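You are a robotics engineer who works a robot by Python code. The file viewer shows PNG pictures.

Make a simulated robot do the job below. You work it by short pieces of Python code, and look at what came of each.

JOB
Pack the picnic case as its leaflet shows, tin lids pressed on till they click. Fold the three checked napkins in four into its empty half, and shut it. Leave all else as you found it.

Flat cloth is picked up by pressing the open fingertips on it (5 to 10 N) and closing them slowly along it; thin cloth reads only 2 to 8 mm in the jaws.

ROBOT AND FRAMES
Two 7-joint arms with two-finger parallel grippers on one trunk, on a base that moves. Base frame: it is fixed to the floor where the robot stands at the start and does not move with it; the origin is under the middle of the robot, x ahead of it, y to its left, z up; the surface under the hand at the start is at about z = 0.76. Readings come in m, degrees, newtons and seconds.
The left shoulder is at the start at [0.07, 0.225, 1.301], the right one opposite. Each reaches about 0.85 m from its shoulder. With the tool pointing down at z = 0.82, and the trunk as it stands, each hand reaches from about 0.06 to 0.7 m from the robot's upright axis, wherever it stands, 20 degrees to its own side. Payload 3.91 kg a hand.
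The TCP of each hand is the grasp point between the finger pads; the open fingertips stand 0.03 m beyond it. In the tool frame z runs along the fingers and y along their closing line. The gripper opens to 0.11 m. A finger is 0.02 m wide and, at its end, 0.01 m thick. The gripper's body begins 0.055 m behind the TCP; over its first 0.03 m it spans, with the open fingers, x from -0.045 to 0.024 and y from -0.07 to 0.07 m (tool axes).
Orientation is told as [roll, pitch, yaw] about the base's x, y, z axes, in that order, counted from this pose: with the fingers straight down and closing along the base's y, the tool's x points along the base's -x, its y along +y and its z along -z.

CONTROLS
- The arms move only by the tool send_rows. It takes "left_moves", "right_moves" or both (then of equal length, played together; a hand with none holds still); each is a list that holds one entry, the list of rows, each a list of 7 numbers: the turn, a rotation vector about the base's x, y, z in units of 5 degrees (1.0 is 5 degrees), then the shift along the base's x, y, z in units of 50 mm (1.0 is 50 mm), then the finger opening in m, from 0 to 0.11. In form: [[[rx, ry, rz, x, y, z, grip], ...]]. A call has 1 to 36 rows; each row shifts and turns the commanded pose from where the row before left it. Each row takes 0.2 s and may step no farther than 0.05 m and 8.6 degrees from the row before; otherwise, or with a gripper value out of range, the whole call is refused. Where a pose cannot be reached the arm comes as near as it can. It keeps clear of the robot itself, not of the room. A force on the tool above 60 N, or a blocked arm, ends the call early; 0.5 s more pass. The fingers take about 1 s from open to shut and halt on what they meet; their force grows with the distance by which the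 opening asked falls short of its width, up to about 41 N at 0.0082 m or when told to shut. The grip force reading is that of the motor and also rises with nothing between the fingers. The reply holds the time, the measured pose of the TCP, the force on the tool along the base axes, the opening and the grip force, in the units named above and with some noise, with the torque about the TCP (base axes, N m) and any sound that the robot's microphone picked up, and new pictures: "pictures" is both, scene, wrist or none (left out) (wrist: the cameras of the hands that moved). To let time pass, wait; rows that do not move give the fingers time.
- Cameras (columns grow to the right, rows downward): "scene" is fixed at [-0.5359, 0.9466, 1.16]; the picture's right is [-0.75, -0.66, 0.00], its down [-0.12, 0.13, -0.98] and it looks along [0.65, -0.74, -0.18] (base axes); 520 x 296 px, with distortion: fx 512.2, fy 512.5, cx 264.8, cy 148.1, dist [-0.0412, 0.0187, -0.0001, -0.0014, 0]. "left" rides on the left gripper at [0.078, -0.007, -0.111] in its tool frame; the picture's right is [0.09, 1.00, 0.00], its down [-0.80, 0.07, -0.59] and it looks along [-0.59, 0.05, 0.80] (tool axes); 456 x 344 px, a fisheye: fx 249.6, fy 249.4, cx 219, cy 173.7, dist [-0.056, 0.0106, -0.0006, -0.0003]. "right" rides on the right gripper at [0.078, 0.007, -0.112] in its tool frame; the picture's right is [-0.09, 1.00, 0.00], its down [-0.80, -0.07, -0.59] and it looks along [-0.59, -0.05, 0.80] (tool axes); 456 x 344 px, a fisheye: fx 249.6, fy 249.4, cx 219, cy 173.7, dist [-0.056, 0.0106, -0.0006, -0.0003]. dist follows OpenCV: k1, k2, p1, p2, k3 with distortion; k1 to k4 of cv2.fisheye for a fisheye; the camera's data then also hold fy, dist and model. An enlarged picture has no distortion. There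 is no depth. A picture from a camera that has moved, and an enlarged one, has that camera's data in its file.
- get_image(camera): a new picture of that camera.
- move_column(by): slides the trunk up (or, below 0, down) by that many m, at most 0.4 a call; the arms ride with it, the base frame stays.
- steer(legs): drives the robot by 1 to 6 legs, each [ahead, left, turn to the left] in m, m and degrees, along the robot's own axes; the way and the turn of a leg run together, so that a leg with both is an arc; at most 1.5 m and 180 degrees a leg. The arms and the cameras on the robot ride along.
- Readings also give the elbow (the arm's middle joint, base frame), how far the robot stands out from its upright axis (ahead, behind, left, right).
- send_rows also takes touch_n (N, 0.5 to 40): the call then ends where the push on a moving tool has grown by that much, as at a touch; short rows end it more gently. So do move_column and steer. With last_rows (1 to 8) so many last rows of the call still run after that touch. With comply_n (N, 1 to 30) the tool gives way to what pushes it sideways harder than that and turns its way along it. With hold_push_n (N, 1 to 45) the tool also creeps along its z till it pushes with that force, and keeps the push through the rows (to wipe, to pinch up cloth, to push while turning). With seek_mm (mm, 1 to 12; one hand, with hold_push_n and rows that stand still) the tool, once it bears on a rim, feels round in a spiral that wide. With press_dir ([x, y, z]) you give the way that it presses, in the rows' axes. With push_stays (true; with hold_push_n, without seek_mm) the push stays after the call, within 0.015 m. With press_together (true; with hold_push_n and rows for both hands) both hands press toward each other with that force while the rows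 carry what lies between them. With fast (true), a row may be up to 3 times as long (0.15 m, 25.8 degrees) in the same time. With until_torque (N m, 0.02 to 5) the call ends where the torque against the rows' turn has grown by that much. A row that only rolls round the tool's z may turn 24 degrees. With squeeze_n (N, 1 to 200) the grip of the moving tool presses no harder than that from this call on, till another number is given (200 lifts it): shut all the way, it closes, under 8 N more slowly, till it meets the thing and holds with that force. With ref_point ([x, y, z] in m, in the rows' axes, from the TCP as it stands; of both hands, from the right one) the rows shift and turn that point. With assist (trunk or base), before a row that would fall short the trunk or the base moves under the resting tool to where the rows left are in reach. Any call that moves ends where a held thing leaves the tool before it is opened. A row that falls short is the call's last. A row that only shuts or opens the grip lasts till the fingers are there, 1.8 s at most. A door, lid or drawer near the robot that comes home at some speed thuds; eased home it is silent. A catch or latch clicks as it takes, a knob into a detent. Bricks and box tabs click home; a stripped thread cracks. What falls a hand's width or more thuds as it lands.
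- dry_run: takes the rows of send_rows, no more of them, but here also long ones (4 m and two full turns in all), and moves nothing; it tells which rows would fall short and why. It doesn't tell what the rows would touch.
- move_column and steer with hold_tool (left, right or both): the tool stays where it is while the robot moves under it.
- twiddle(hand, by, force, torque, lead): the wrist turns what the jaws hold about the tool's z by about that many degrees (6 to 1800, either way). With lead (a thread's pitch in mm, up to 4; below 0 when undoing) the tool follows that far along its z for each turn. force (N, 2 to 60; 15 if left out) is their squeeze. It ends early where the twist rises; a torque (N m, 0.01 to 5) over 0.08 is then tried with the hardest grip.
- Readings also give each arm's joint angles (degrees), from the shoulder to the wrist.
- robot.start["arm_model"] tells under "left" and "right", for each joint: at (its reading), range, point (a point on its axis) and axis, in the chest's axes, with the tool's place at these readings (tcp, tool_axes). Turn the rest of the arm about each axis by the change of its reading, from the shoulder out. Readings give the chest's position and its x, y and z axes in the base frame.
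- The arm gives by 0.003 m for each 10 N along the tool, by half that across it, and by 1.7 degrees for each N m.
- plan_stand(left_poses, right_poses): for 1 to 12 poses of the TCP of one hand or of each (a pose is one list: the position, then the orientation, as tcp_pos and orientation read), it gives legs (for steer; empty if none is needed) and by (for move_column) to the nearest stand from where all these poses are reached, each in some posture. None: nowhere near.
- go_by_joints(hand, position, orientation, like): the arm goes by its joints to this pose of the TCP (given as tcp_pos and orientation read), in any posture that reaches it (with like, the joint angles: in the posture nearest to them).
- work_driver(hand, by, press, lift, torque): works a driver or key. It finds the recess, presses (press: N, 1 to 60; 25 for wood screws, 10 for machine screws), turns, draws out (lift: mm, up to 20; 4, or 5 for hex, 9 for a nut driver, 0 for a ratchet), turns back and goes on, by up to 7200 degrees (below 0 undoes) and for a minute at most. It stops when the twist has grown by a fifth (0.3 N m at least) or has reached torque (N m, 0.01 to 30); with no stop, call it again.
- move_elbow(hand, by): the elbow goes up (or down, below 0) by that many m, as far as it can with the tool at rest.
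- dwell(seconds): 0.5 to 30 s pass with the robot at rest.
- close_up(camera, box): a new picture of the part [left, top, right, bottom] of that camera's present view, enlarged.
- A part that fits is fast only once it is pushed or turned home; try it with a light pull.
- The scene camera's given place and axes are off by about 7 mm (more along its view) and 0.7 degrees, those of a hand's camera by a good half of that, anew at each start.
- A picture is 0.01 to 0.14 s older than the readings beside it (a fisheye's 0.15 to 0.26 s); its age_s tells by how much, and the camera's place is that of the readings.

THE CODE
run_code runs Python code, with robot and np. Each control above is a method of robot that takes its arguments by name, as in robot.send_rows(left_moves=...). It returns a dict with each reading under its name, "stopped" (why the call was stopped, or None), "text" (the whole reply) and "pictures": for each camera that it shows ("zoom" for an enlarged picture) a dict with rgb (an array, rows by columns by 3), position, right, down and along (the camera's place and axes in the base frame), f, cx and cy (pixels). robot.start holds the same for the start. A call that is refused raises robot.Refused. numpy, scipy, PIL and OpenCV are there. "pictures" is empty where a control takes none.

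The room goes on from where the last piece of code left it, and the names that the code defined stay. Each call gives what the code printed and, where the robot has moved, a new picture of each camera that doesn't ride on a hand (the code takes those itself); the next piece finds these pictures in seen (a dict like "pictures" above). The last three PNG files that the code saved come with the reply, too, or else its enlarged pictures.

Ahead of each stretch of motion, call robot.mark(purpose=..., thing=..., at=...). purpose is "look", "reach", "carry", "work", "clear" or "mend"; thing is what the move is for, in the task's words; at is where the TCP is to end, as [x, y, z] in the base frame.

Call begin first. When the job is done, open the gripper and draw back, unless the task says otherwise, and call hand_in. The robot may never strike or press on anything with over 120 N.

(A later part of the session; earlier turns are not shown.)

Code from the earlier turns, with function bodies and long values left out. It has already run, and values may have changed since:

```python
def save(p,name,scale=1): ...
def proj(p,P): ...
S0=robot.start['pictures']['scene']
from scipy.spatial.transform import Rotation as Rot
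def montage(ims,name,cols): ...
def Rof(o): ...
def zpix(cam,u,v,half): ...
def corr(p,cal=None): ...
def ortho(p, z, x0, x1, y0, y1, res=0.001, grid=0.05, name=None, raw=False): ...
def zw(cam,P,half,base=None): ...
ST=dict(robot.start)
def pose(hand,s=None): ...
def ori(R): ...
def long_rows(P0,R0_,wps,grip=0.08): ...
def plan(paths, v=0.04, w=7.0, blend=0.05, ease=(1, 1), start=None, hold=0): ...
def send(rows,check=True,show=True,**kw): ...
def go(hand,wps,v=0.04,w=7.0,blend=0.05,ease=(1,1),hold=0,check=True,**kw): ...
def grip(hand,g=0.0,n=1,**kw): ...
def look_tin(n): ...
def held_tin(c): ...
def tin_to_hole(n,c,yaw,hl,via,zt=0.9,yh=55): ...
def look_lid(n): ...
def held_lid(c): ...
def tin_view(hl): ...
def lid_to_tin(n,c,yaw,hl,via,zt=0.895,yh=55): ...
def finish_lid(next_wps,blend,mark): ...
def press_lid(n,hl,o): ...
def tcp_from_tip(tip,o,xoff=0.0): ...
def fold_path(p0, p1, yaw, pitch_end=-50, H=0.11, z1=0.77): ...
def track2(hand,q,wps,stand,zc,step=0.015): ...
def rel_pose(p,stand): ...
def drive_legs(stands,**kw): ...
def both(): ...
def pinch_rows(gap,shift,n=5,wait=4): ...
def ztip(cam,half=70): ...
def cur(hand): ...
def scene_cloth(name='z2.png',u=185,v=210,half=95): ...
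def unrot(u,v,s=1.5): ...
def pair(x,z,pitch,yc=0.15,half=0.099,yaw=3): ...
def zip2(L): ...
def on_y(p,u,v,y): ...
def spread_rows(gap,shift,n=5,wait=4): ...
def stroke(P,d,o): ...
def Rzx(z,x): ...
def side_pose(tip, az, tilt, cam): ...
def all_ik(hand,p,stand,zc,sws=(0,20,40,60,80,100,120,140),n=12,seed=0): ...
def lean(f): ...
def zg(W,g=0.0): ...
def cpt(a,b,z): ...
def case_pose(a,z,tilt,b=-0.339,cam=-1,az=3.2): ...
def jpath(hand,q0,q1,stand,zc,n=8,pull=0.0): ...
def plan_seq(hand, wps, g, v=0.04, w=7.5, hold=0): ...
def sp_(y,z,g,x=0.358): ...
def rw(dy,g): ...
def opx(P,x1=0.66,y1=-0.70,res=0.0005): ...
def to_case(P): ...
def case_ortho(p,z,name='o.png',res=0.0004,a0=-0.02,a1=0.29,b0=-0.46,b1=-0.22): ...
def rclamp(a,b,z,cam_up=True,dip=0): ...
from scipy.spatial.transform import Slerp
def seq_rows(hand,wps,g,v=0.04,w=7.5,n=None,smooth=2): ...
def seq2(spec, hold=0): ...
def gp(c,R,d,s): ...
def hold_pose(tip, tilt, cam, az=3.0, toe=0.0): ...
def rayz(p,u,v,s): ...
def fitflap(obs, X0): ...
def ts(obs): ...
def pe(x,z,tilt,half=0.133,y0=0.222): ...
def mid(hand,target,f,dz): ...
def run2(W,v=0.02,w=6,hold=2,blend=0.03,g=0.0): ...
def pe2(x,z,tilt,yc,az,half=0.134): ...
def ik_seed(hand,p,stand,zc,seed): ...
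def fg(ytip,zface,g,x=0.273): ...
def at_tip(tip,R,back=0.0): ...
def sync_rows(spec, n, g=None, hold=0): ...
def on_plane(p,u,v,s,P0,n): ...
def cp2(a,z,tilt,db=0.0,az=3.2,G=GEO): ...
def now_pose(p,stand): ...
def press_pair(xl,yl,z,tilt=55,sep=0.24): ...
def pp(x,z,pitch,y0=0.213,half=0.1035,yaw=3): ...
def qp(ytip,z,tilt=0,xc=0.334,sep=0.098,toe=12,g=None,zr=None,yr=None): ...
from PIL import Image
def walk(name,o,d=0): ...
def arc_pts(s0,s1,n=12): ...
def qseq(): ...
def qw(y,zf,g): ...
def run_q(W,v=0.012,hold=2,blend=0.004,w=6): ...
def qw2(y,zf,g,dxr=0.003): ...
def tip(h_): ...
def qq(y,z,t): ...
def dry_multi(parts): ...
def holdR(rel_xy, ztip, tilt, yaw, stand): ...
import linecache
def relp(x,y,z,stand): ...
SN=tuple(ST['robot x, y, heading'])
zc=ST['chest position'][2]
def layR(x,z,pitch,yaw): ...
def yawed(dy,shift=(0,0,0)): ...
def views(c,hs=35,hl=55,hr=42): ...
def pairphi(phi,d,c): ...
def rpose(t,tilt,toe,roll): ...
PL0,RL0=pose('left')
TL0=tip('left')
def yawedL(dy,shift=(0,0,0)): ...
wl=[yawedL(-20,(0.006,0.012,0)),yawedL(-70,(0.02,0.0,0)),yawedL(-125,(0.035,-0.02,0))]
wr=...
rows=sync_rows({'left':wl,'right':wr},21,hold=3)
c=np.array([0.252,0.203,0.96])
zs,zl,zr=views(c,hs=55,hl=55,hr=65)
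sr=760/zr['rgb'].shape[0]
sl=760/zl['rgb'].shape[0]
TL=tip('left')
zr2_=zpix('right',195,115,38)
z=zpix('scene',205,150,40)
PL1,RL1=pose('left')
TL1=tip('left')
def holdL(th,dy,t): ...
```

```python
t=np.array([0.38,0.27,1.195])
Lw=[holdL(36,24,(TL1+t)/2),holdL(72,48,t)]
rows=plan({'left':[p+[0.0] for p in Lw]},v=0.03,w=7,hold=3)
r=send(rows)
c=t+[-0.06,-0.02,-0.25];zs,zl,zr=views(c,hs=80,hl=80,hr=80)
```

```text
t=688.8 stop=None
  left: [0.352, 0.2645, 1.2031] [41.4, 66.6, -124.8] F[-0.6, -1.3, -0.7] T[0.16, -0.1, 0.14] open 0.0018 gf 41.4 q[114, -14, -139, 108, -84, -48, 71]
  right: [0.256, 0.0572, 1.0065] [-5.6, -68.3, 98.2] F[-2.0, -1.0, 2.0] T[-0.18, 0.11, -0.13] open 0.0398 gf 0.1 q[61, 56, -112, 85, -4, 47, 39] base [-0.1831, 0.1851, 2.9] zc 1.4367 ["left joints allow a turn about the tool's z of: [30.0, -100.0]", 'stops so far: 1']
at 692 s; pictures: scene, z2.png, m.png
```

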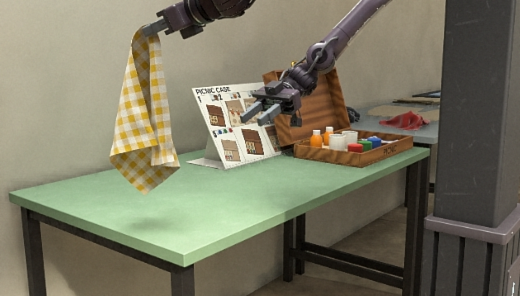

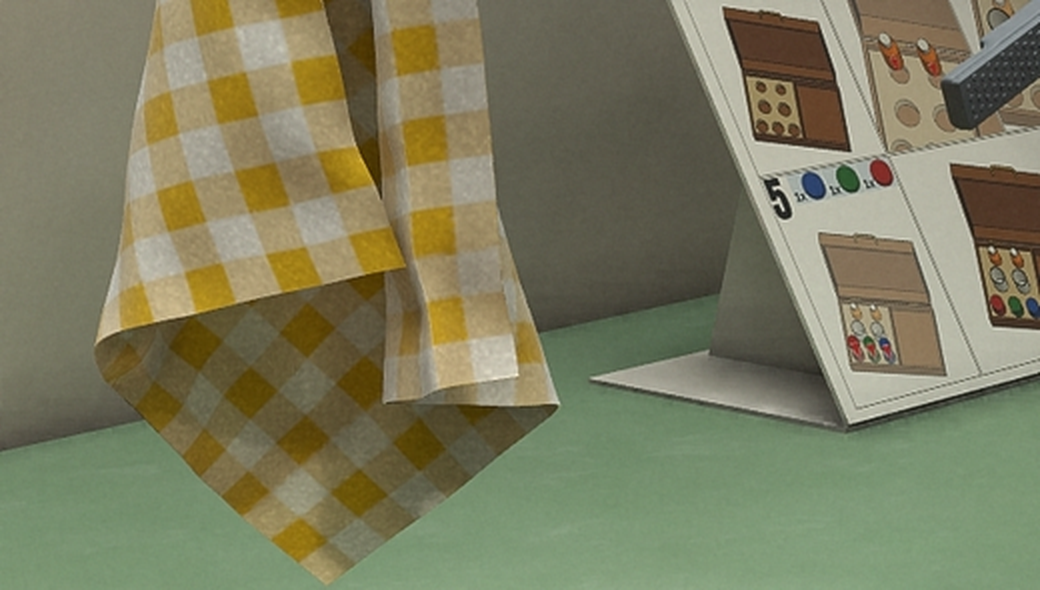

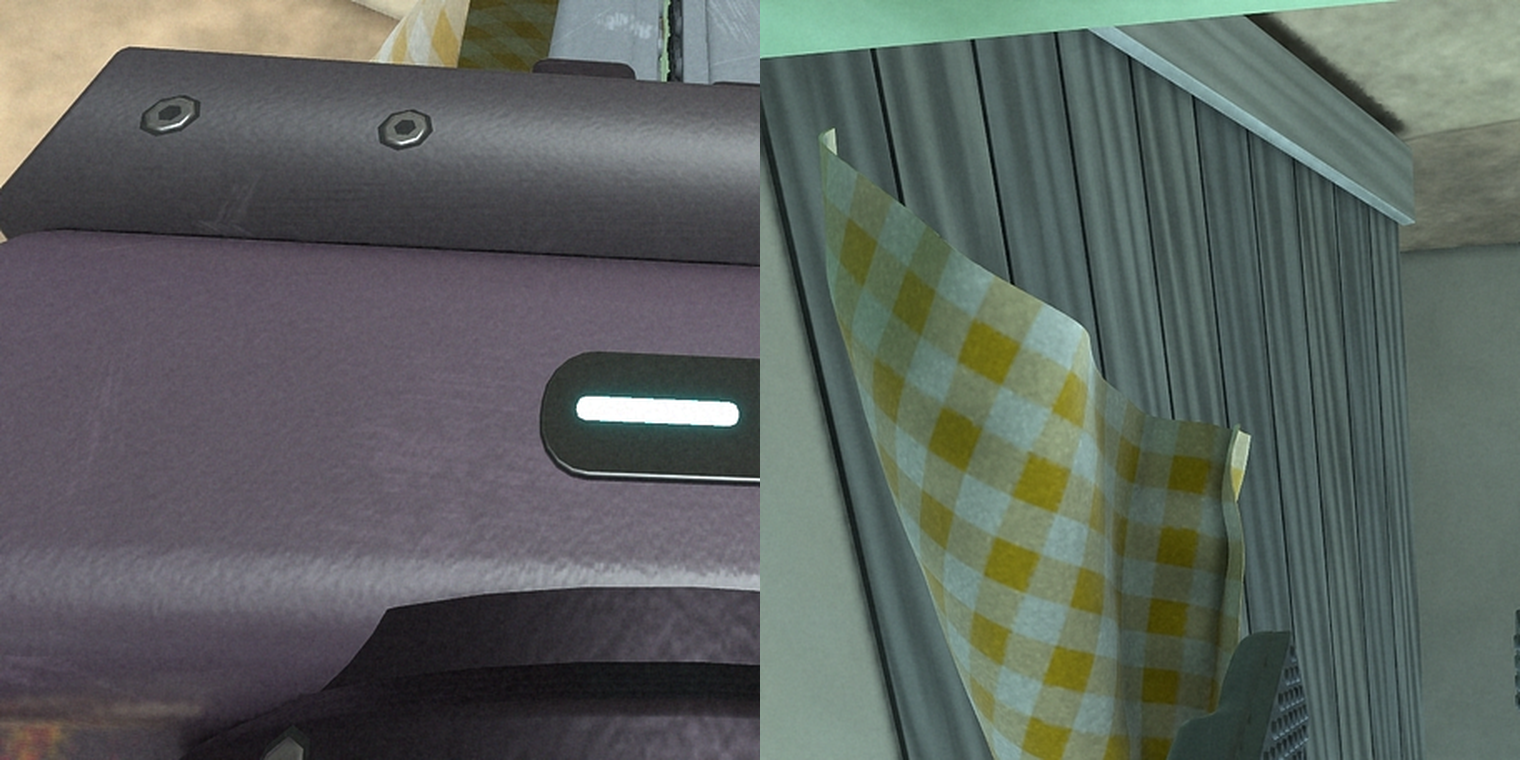

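```python
sr=760/zr['rgb'].shape[0]
X,e=ts([(zs,2,517,376),(zr,sr,490,435)]);print(X,e)
u,v=proj(corr(S0),np.array([X]))[0];zs=zpix('scene',u-8,v-8,28);zs['cam']='scene';save(zs,'z2.png',2)
zr=zw('right',np.array([X+[0,0,0.015]]),32);zr['cam']='right';save(zr,'a.png',2)
```

```text
[0.309  0.2651 0.925 ] [0.002 0.002]
at 696 s; pictures: z2.png, a.png
```

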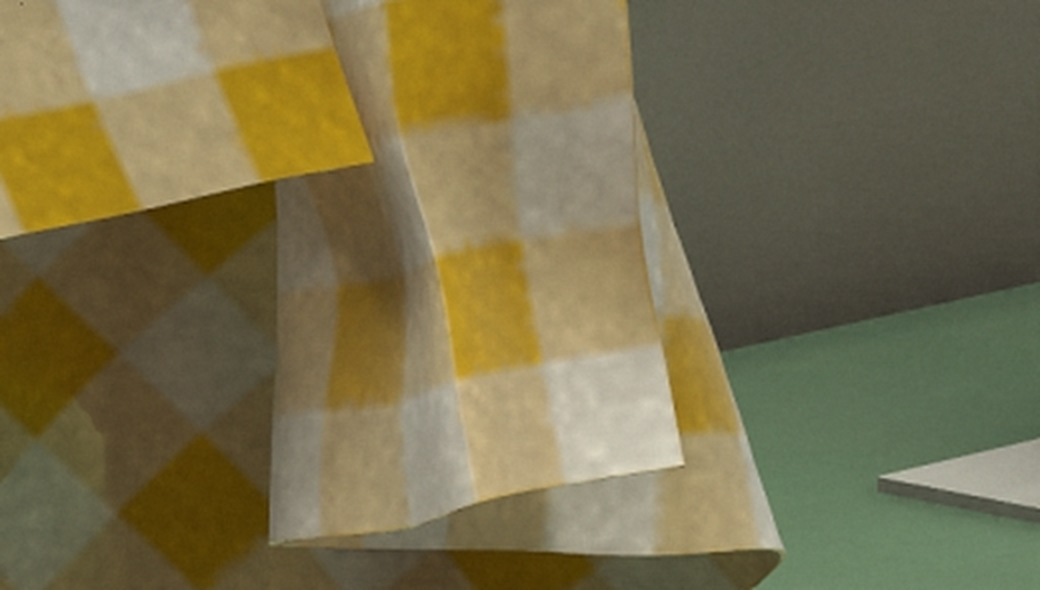

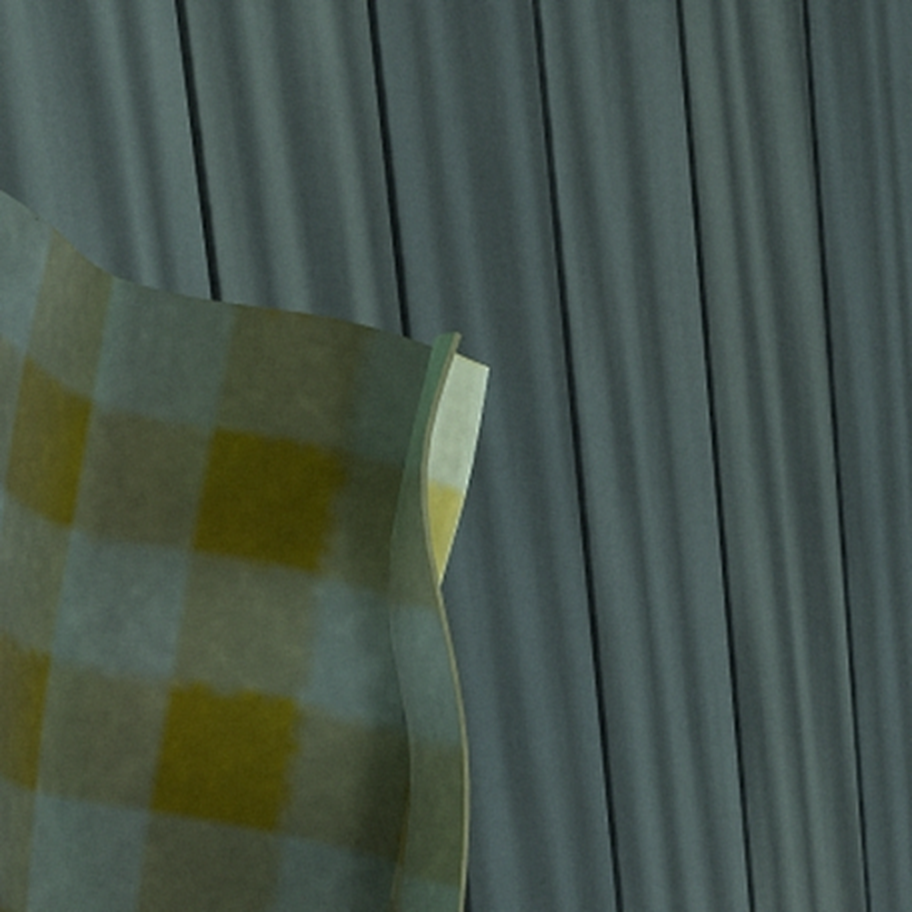

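```python
ims=[]
for k in range(6):
    r=robot.dwell(seconds=0.7)
    p=zw('right',np.array([X+[0,0,0.015]]),32);ims.append(Image.fromarray(p['rgb']));print(r['clock'])
montage(ims,'m.png',3)
```

```text
697.8
699.7
701.7
703.6
704.3
705.7
at 706 s; pictures: scene, m.png
```

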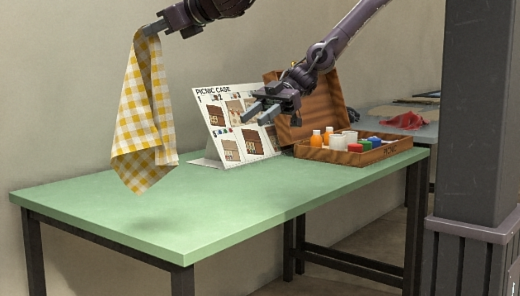

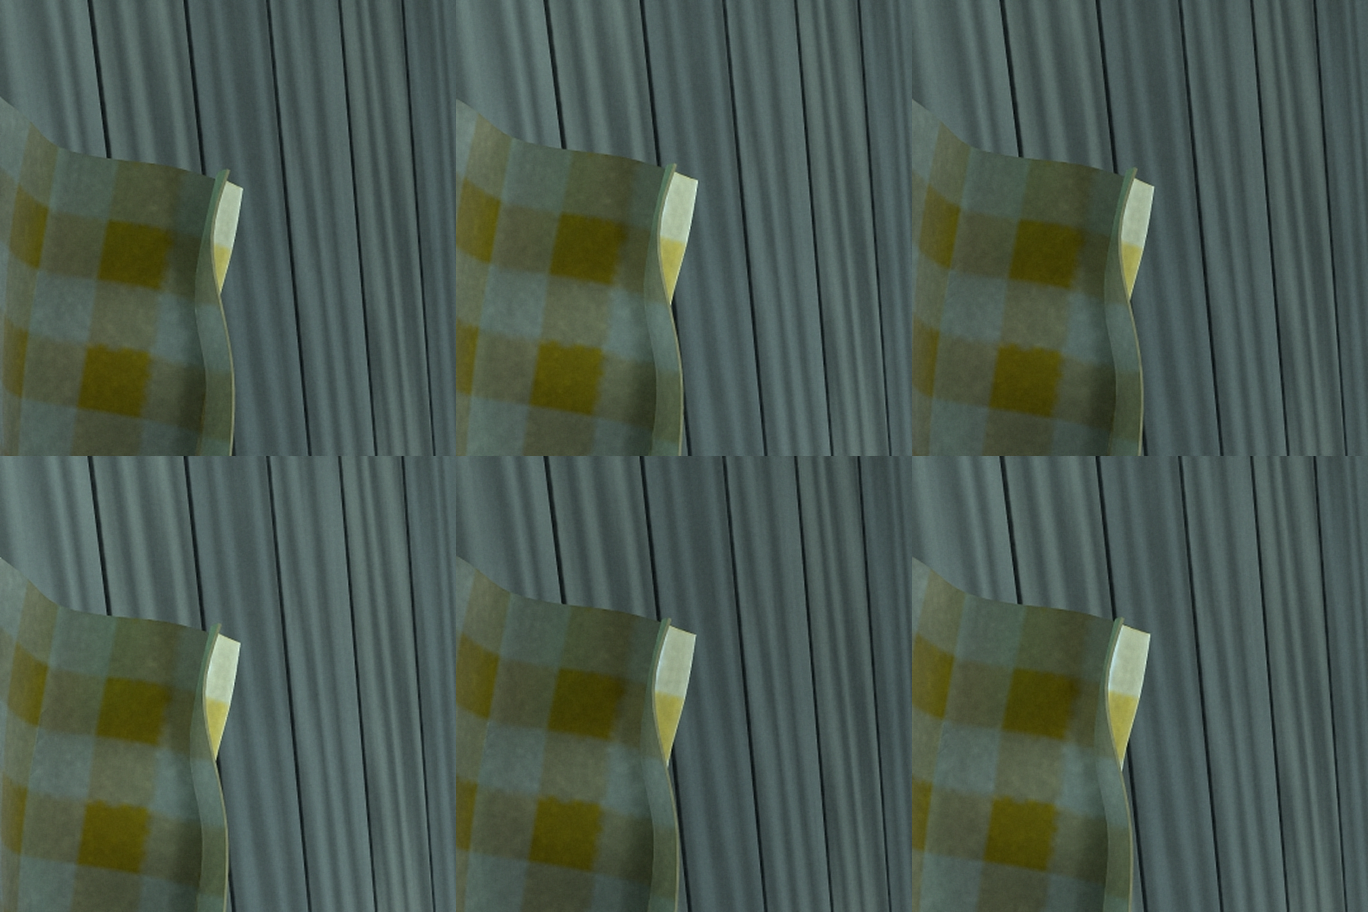

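```python
zr=zw('right',np.array([X+[0,0,0.015]]),32);zr['cam']='right'
Xw,e=ts([(zs,2,683,464),(zr,1,211,162)]);print(Xw,e)
azs=np.radians(78);sd=np.array([np.cos(azs)*0.985,np.sin(azs)*0.985,-0.17]);tp=np.array([np.cos(azs)*0.17,np.sin(azs)*0.17,0.985])
Rt=Rzx(sd,-tp);G0=gp(Xw,Rt,-0.05,0.012)
r=go('right',[G0+[0.034]],v=0.03,w=6,hold=2)
u,v=proj(corr(S0),np.array([Xw]))[0];zs=zpix('scene',u,v-8,32);zs['cam']='scene';save(zs,'z2.png',2)
zr=zw('right',np.array([Xw+[0,-0.02,0.005]]),55);zr['cam']='right';save(zr,'a.png',2)
```

```text
[0.3146 0.2587 0.9219] [0.0002 0.0002]
t=707.5 stop=None
  left: [0.3524, 0.2646, 1.2035] [41.4, 66.6, -124.9] F[-0.5, -1.7, -0.6] T[0.16, -0.16, 0.26] open 0.0018 gf 41.4 q[114, -14, -139, 107, -84, -48, 70]
  right: [0.2982, 0.1831, 0.9473] [0.2, -80.1, 77.9] F[-1.5, -0.8, 0.5] T[-0.11, 0.09, 0.02] open 0.0338 gf 0.1 q[40, 33, -96, 64, 14, 41, 50] base [-0.183, 0.1851, 2.9] zc 1.437 ["right joints allow a turn about the tool's z of: [200.0, -260.0]", 'stops so far: 1']
at 708 s; pictures: scene, z2.png, a.png
```

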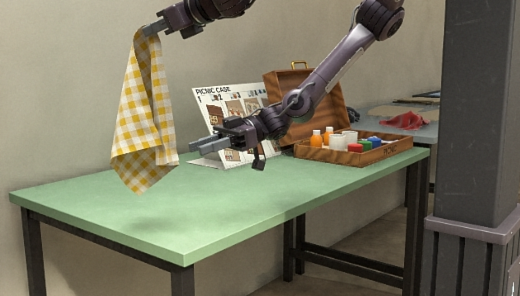

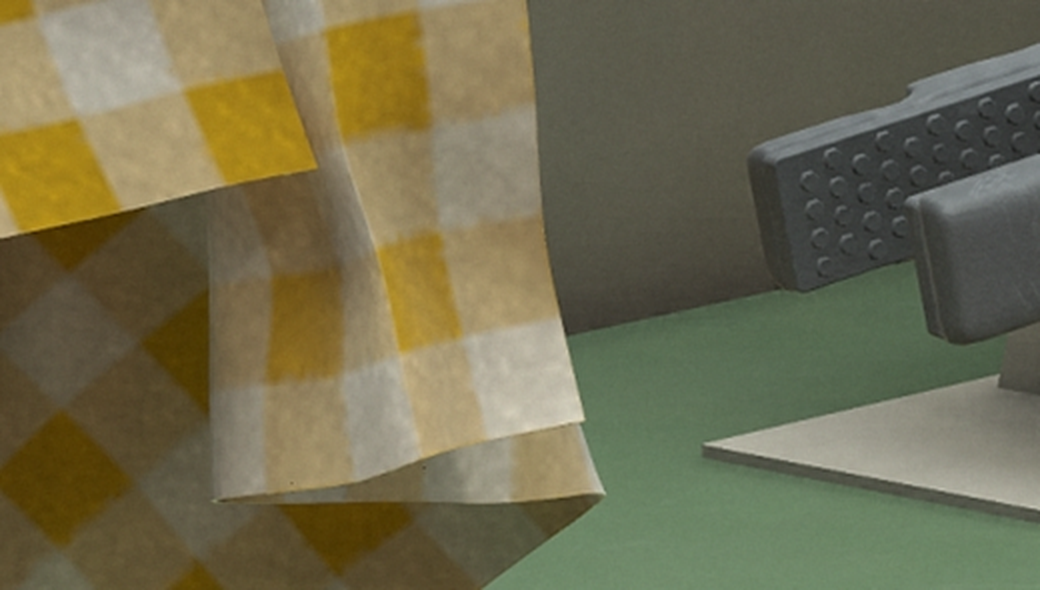

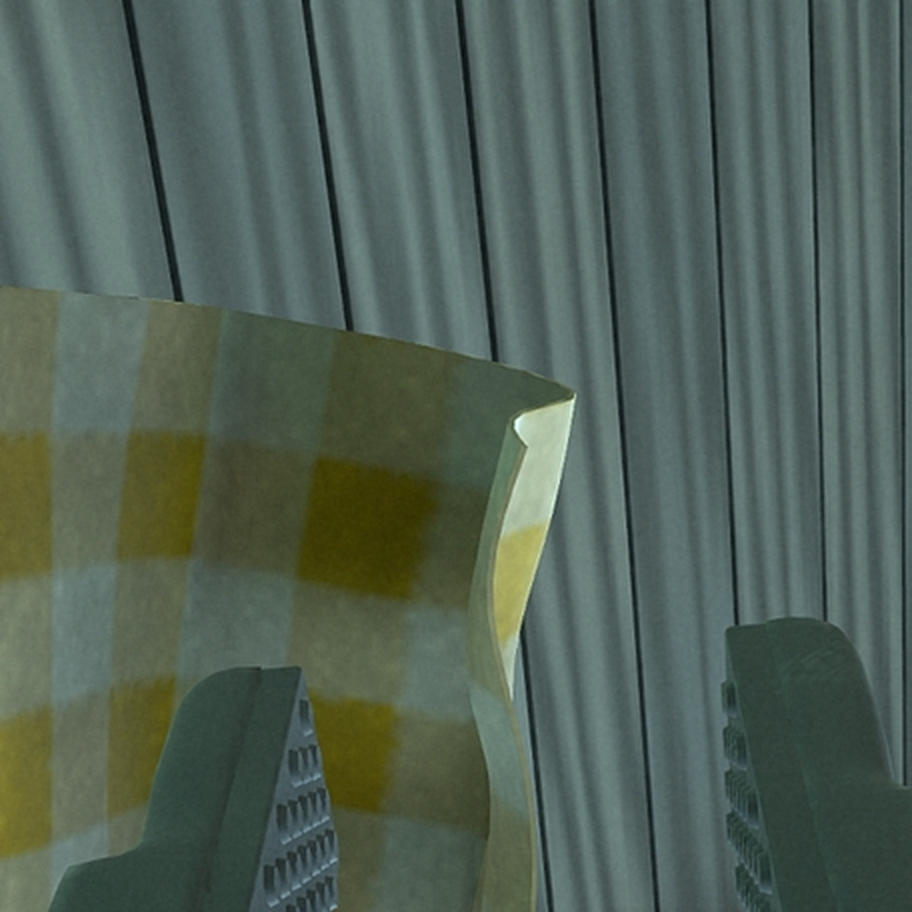

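```python
P,R_=pose('right')
Xw2,e=ts([(zs,2,584,420),(zr,2,525,447)]);Xr,e2=ts([(zs,2,420,457),(zr,2,574,394)])
lw=R_.T@(Xw2-P);lr=R_.T@(Xr-P);print(lw,e,lr,e2)
tg=P+R_@np.array([lw[0]-0.0115,(lw[1]+lr[1])/2-0.001,lw[2]-0.007])
r=go('right',[list(tg)+list(ori(R_))+[0.028]],v=0.018,hold=1)
u,v=proj(corr(S0),np.array([Xw]))[0];zs=zpix('scene',u,v-8,32);zs['cam']='scene';save(zs,'z2.png',2)
zr=ztip('right',70);save(zr,'a.png',2)
```

```text
[0.0115 0.0009 0.0734] [0.0005 0.0005] [0.0075 0.0062 0.1   ] [0.0003 0.0003]
t=710.1 stop=None
  left: [0.3524, 0.2648, 1.2035] [41.4, 66.6, -124.9] F[-0.4, -1.8, -0.7] T[0.17, -0.16, 0.27] open 0.0018 gf 40.9 q[114, -14, -139, 107, -84, -48, 71]
  right: [0.3097, 0.2478, 0.9354] [0.7, -80.2, 77.4] F[-3.7, -1.1, -0.2] T[0.0, 0.03, -0.14] open 0.0289 gf 0.0 q[40, 22, -94, 54, 12, 40, 49] base [-0.183, 0.1851, 2.9] zc 1.437 ["right joints allow a turn about the tool's z of: [220.0, -270.0]", 'stops so far: 1']
at 710 s; pictures: scene, z2.png, a.png
```

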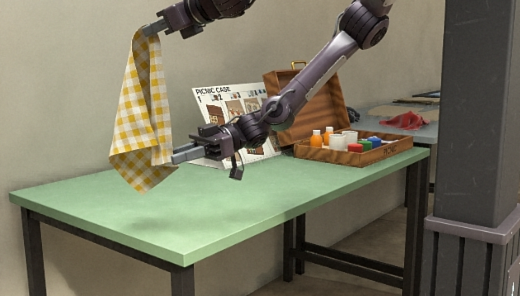

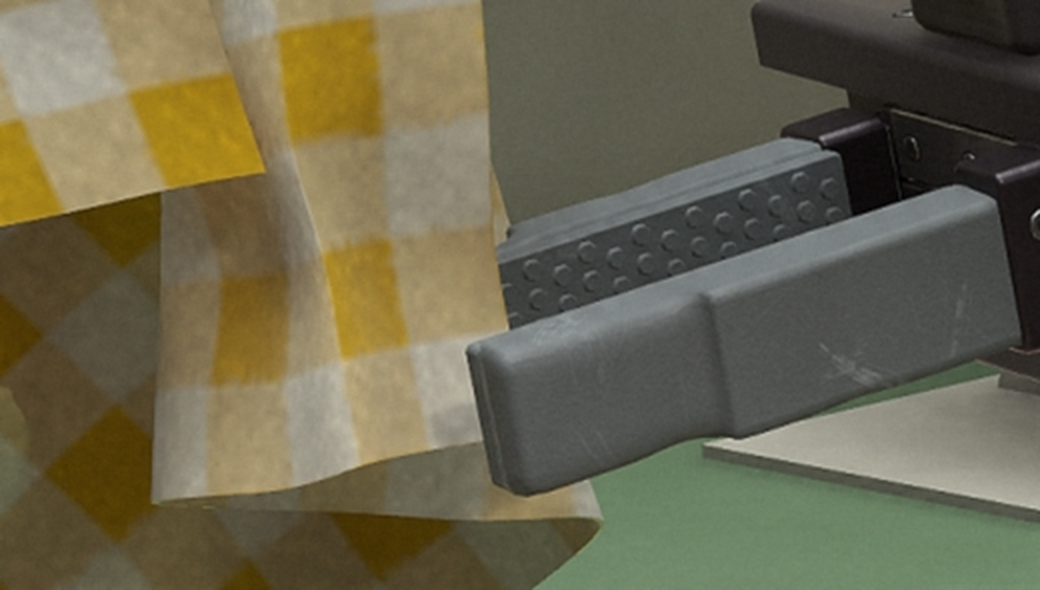

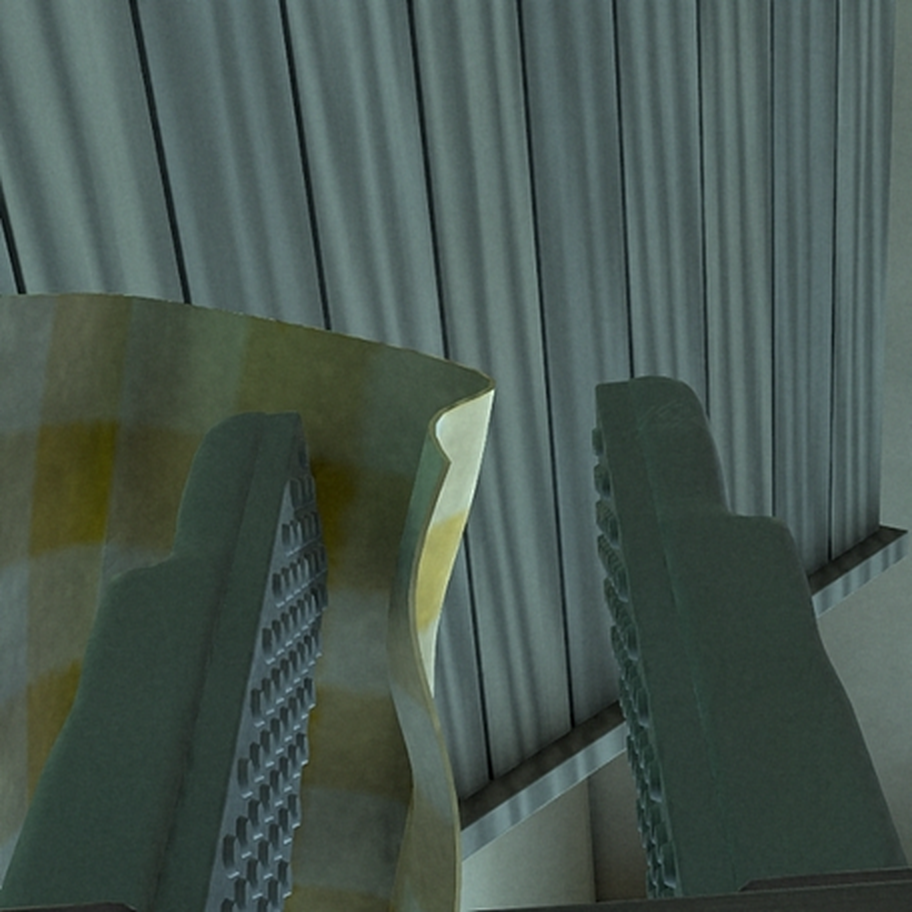

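```python
robot.mark(purpose='work',thing='yellow napkin, spread and first fold',at=[0.17,0.08,1.07])
r=grip('right',0.0,n=2)
zr=ztip('right',70);save(zr,'a.png',2)
TL,TR=tip('left'),tip('right');print(TL,TR,np.linalg.norm(TL-TR))
ks=[k for k,v in linecache.cache.items() if k.startswith('code') and len(v)>2 and ('pe(' in ''.join(v[2]).replace('shape(','') or 'pe2(' in ''.join(v[2])) and 'linecache' not in ''.join(v[2]) and 'inspect' not in ''.join(v[2]) and 'run2' in ''.join(v[2])]
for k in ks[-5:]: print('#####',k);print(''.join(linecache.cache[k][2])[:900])
```

```text
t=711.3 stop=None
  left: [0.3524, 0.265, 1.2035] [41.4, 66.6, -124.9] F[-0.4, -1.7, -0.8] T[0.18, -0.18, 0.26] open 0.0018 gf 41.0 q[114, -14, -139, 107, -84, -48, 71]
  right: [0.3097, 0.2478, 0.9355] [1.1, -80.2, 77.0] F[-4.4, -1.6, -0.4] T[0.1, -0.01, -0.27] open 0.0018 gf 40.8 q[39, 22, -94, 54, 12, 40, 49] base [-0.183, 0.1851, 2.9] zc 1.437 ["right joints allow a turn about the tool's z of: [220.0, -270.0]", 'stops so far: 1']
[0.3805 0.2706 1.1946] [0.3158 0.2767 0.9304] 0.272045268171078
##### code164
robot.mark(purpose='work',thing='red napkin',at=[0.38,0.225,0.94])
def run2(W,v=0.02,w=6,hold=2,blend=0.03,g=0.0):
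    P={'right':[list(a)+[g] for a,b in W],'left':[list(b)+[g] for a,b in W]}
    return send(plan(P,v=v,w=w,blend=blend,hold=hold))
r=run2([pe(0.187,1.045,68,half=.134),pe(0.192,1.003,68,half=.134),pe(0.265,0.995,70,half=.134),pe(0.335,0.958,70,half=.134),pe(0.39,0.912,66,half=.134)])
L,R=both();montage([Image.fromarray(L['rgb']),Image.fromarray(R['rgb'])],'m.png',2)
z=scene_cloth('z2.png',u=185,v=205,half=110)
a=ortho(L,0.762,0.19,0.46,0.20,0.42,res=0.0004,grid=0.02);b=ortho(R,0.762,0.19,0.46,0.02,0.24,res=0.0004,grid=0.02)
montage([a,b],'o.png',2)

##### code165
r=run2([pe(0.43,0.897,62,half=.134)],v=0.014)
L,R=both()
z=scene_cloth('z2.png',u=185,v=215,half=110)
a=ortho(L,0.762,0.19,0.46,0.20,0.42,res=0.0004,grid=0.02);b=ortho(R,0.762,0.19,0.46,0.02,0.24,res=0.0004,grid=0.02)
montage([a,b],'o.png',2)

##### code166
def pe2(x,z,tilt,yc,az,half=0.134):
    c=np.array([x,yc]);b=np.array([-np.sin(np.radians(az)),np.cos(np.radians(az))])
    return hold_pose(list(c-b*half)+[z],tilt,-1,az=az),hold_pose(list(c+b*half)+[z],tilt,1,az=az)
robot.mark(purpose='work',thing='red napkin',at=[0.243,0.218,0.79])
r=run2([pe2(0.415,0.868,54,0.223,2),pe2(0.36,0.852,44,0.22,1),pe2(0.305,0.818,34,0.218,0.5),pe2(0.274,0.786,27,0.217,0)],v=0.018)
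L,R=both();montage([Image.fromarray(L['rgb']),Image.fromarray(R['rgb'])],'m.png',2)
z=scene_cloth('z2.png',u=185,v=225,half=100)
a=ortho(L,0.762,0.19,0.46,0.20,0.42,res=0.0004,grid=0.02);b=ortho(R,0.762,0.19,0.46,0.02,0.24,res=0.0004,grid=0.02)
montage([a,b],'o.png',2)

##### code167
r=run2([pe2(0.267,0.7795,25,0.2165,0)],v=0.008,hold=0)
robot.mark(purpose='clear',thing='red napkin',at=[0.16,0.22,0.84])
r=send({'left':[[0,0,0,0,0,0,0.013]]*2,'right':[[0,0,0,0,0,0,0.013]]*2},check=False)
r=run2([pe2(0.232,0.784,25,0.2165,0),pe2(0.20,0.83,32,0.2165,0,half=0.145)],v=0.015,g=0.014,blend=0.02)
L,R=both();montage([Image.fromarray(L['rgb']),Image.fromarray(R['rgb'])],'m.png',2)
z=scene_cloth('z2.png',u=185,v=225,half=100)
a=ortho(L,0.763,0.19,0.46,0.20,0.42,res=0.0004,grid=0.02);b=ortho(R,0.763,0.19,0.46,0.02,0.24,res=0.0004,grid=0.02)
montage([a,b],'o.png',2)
at 712 s; pictures: scene, a.png
```

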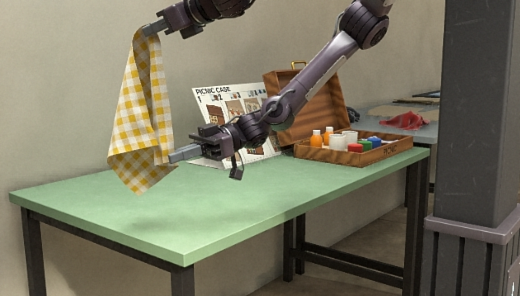

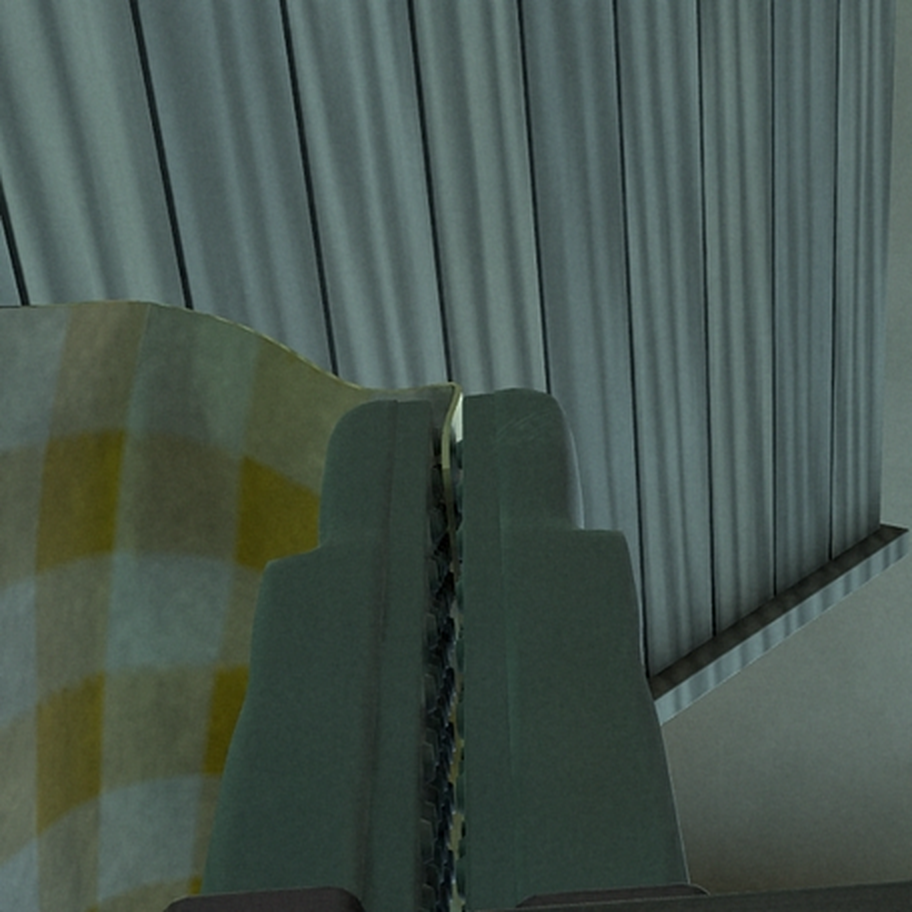

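```python
PLa,RLa=pose('left');PRa,RRa=pose('right');TL,TR=tip('left'),tip('right')
Rf_,Lf_=pe(0.215,1.075,72,half=0.132,y0=0.219);TRf=np.array(Rf_[:3])+Rof(Rf_[3:])[:,2]*0.03;TLf=np.array(Lf_[:3])+Rof(Lf_[3:])[:,2]*0.03
v0=(TR-TL)/np.linalg.norm(TR-TL);v1=(TRf-TLf)/np.linalg.norm(TRf-TLf);om=np.arccos(v0@v1)
WL=[];WR=[]
for f in(0.12,0.3,0.5,0.75,1.0):
    v=(np.sin((1-f)*om)*v0+np.sin(f*om)*v1)/np.sin(om);d_=0.252 if f<1 else 0.264
    cen=(TL+TR)/2*(1-f)+(TLf+TRf)/2*f+[0,0,0.03*np.sin(np.pi*f)]
    for WW,Ra,Rb,sg in((WL,RLa,Rof(Lf_[3:]),-1),(WR,RRa,Rof(Rf_[3:]),1)):
        R=Slerp([0,1],Rot.from_matrix([Ra,Rb]))([f]).as_matrix()[0];WW.append(list(cen+sg*v*d_/2-R[:,2]*0.03)+list(ori(R)))
W=list(zip(WR,WL))+[pe(0.189,1.05,68,half=0.134,y0=0.219)]
rows=plan({'right':[list(a)+[0] for a,b in W],'left':[list(b)+[0] for a,b in W]},v=0.025,w=6,blend=0.02,hold=2)
print(len(rows['left']));r=send(rows)
a,b=both()
Image.fromarray(np.hstack([a['rgb'],b['rgb']])).resize((1596,602),Image.LANCZOS).save('a.png')
z=zpix('scene',235,165,165);save(z,'z2.png',2)
```

```text
20
t=716.7 stop=None
  left: [0.1707, 0.3445, 1.0779] [21.7, 0.2, -87.0] F[0.5, 0.3, -0.2] T[0.07, -0.01, -0.13] open 0.0018 gf 41.1 q[98, 37, -125, 132, -62, -37, 89]
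  right: [0.1852, 0.0783, 1.0783] [-22.0, 0.4, 93.1] F[-1.2, 1.1, 2.8] T[-0.01, 0.32, -0.4] open 0.0018 gf 40.9 q[89, 37, -115, 130, -71, -39, 90] base [-0.183, 0.1851, 2.9] zc 1.4375 ["left joints allow a turn about the tool's z of: [270.0, -90.0]", "right joints allow a turn about the tool's z of: [80.0, -270.0]", 'stops so far: 1']
at 718 s; pictures: scene, a.png, z2.png
```

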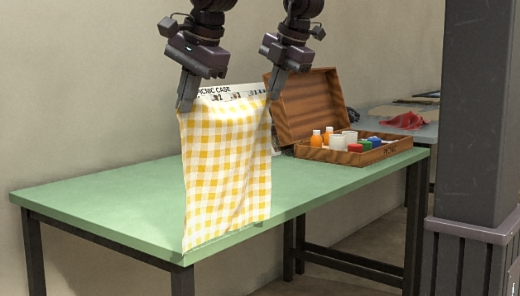

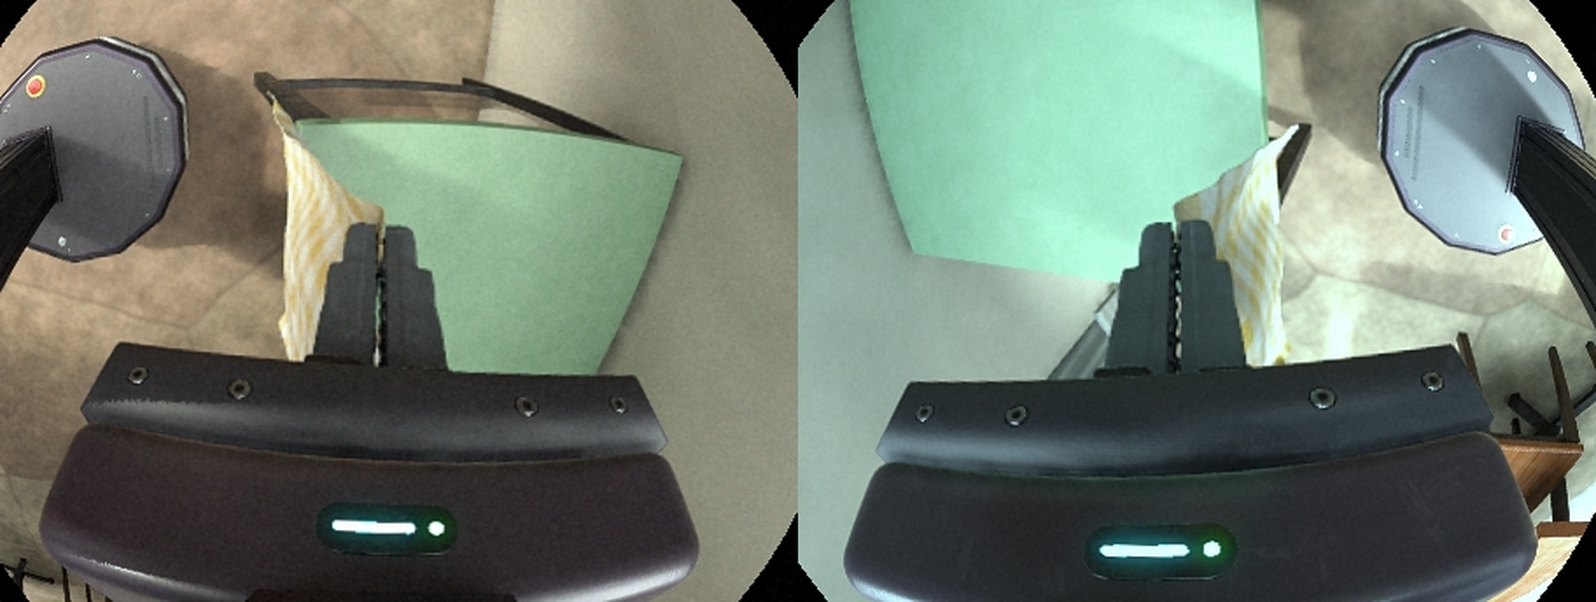

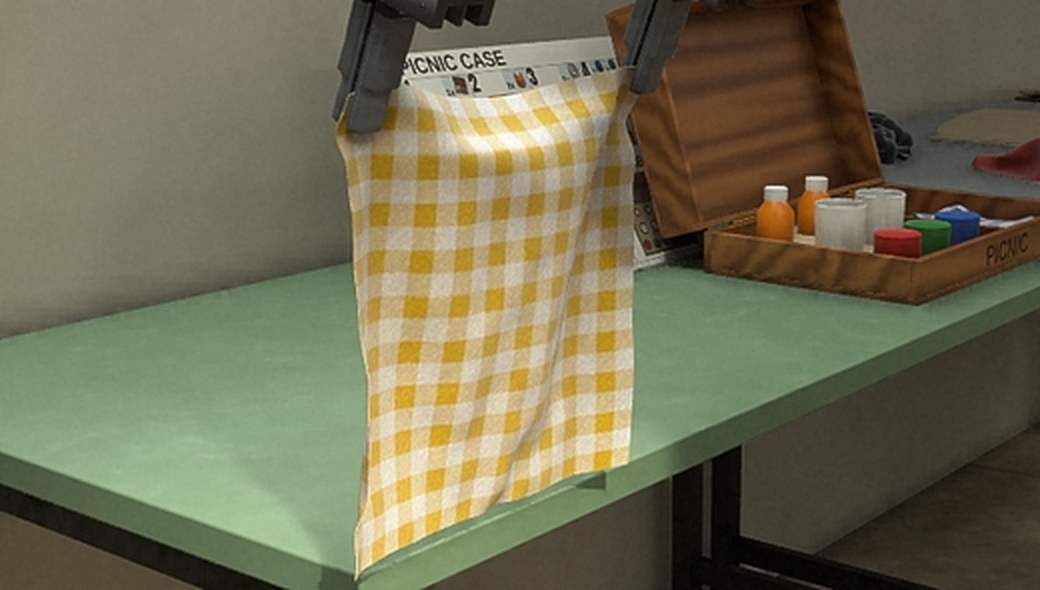

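```python
robot.mark(purpose='work',thing='yellow napkin, first fold',at=[0.416,0.224,0.923])
HY=0.1355
r=run2([pe(x,z_,t_,half=HY,y0=0.219) for x,z_,t_ in((0.192,1.003,68),(0.265,0.995,70),(0.335,0.958,70),(0.39,0.915,66),(0.43,0.897,62))],v=0.02)
L,R=both()
z=scene_cloth('z2.png',u=185,v=215,half=110)
a=ortho(L,0.762,0.19,0.46,0.20,0.42,res=0.0004,grid=0.02);b=ortho(R,0.762,0.19,0.46,0.02,0.24,res=0.0004,grid=0.02)
montage([a,b],'o.png',2)
```

```text
t=721.9 stop=None
  left: [0.4089, 0.3583, 0.9231] [28.1, -0.1, -87.0] F[2.0, -0.5, -0.1] T[0.07, 0.27, -0.11] open 0.0018 gf 41.3 q[75, 21, -123, 68, -30, -22, 48]
  right: [0.4226, 0.0884, 0.9228] [-28.0, -0.1, 92.9] F[-1.4, 1.4, 2.4] T[0.01, 0.08, -0.23] open 0.0018 gf 41.2 q[74, 20, -121, 67, -32, -23, 47] base [-0.183, 0.1851, 2.9] zc 1.4367 ["left joints allow a turn about the tool's z of: [240.0, -270.0]", "right joints allow a turn about the tool's z of: [270.0, -240.0]", 'stops so far: 1']
at 722 s; pictures: scene, z2.png, o.png
```

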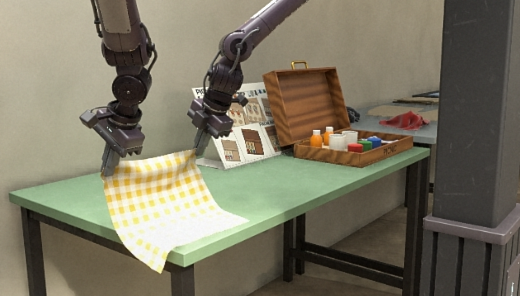

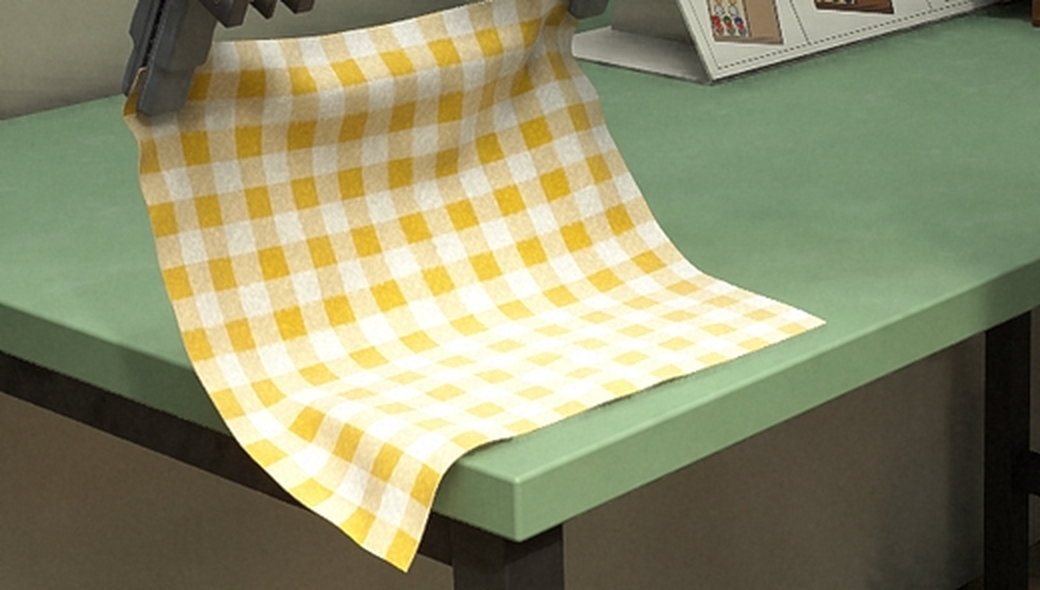

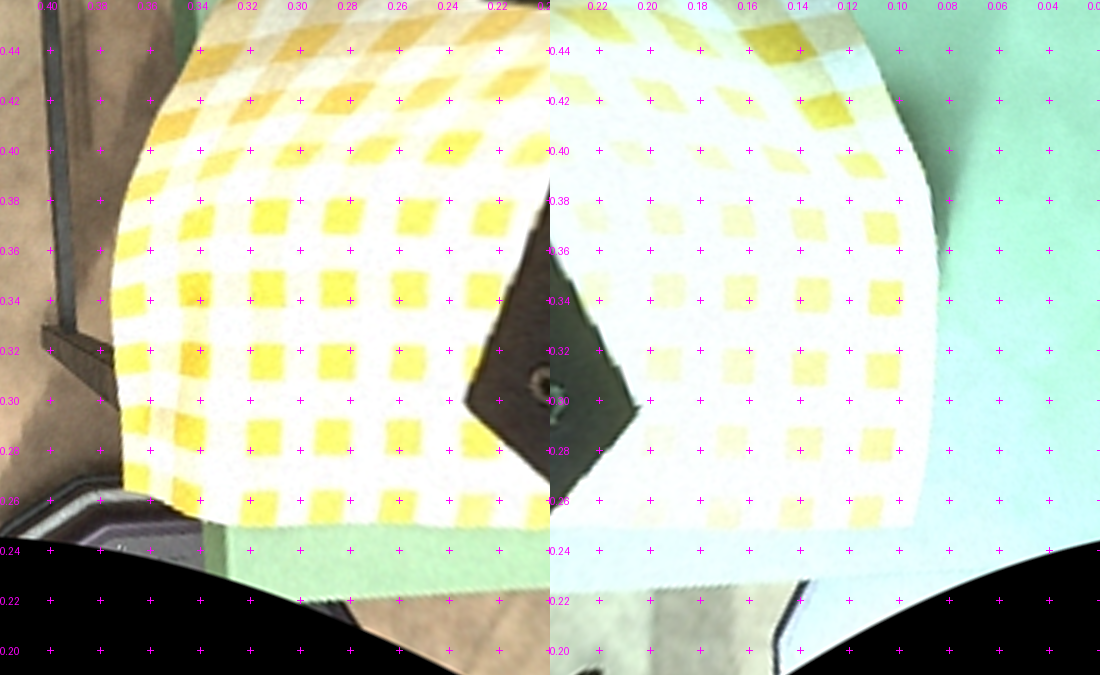

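```python
r=run2([pe2(0.415,0.868,54,0.228,2,half=HY),pe2(0.36,0.852,44,0.234,1,half=HY),pe2(0.305,0.818,34,0.239,0.5,half=HY),pe2(0.278,0.787,27,0.241,0,half=HY)],v=0.018)
L,R=both();Image.fromarray(np.hstack([L['rgb'],R['rgb']])).resize((1596,602),Image.LANCZOS).save('a.png')
z=scene_cloth('z2.png',u=175,v=225,half=100)
a=ortho(L,0.762,0.19,0.46,0.20,0.42,res=0.0004,grid=0.02);b=ortho(R,0.762,0.19,0.46,0.02,0.24,res=0.0004,grid=0.02)
montage([a,b],'o.png',2)
```

```text
t=726.3 stop=None
  left: [0.2507, 0.377, 0.8009] [62.8, 0.1, -89.8] F[-0.5, -1.1, -0.4] T[0.06, -0.19, 0.26] open 0.0018 gf 40.7 q[30, 21, -125, 52, 54, -38, -1]
  right: [0.252, 0.1053, 0.8003] [-63.3, -0.1, 90.3] F[-0.1, 1.6, 1.2] T[0.15, 0.28, -0.41] open 0.0018 gf 41.7 q[35, 9, -139, 49, 48, -59, 14] base [-0.183, 0.1851, 2.9] zc 1.4371 ["left joints allow a turn about the tool's z of: [190.0, -270.0]", "right joints allow a turn about the tool's z of: [250.0, -190.0]", 'stops so far: 1']
at 726 s; pictures: scene, a.png, z2.png, o.png
```

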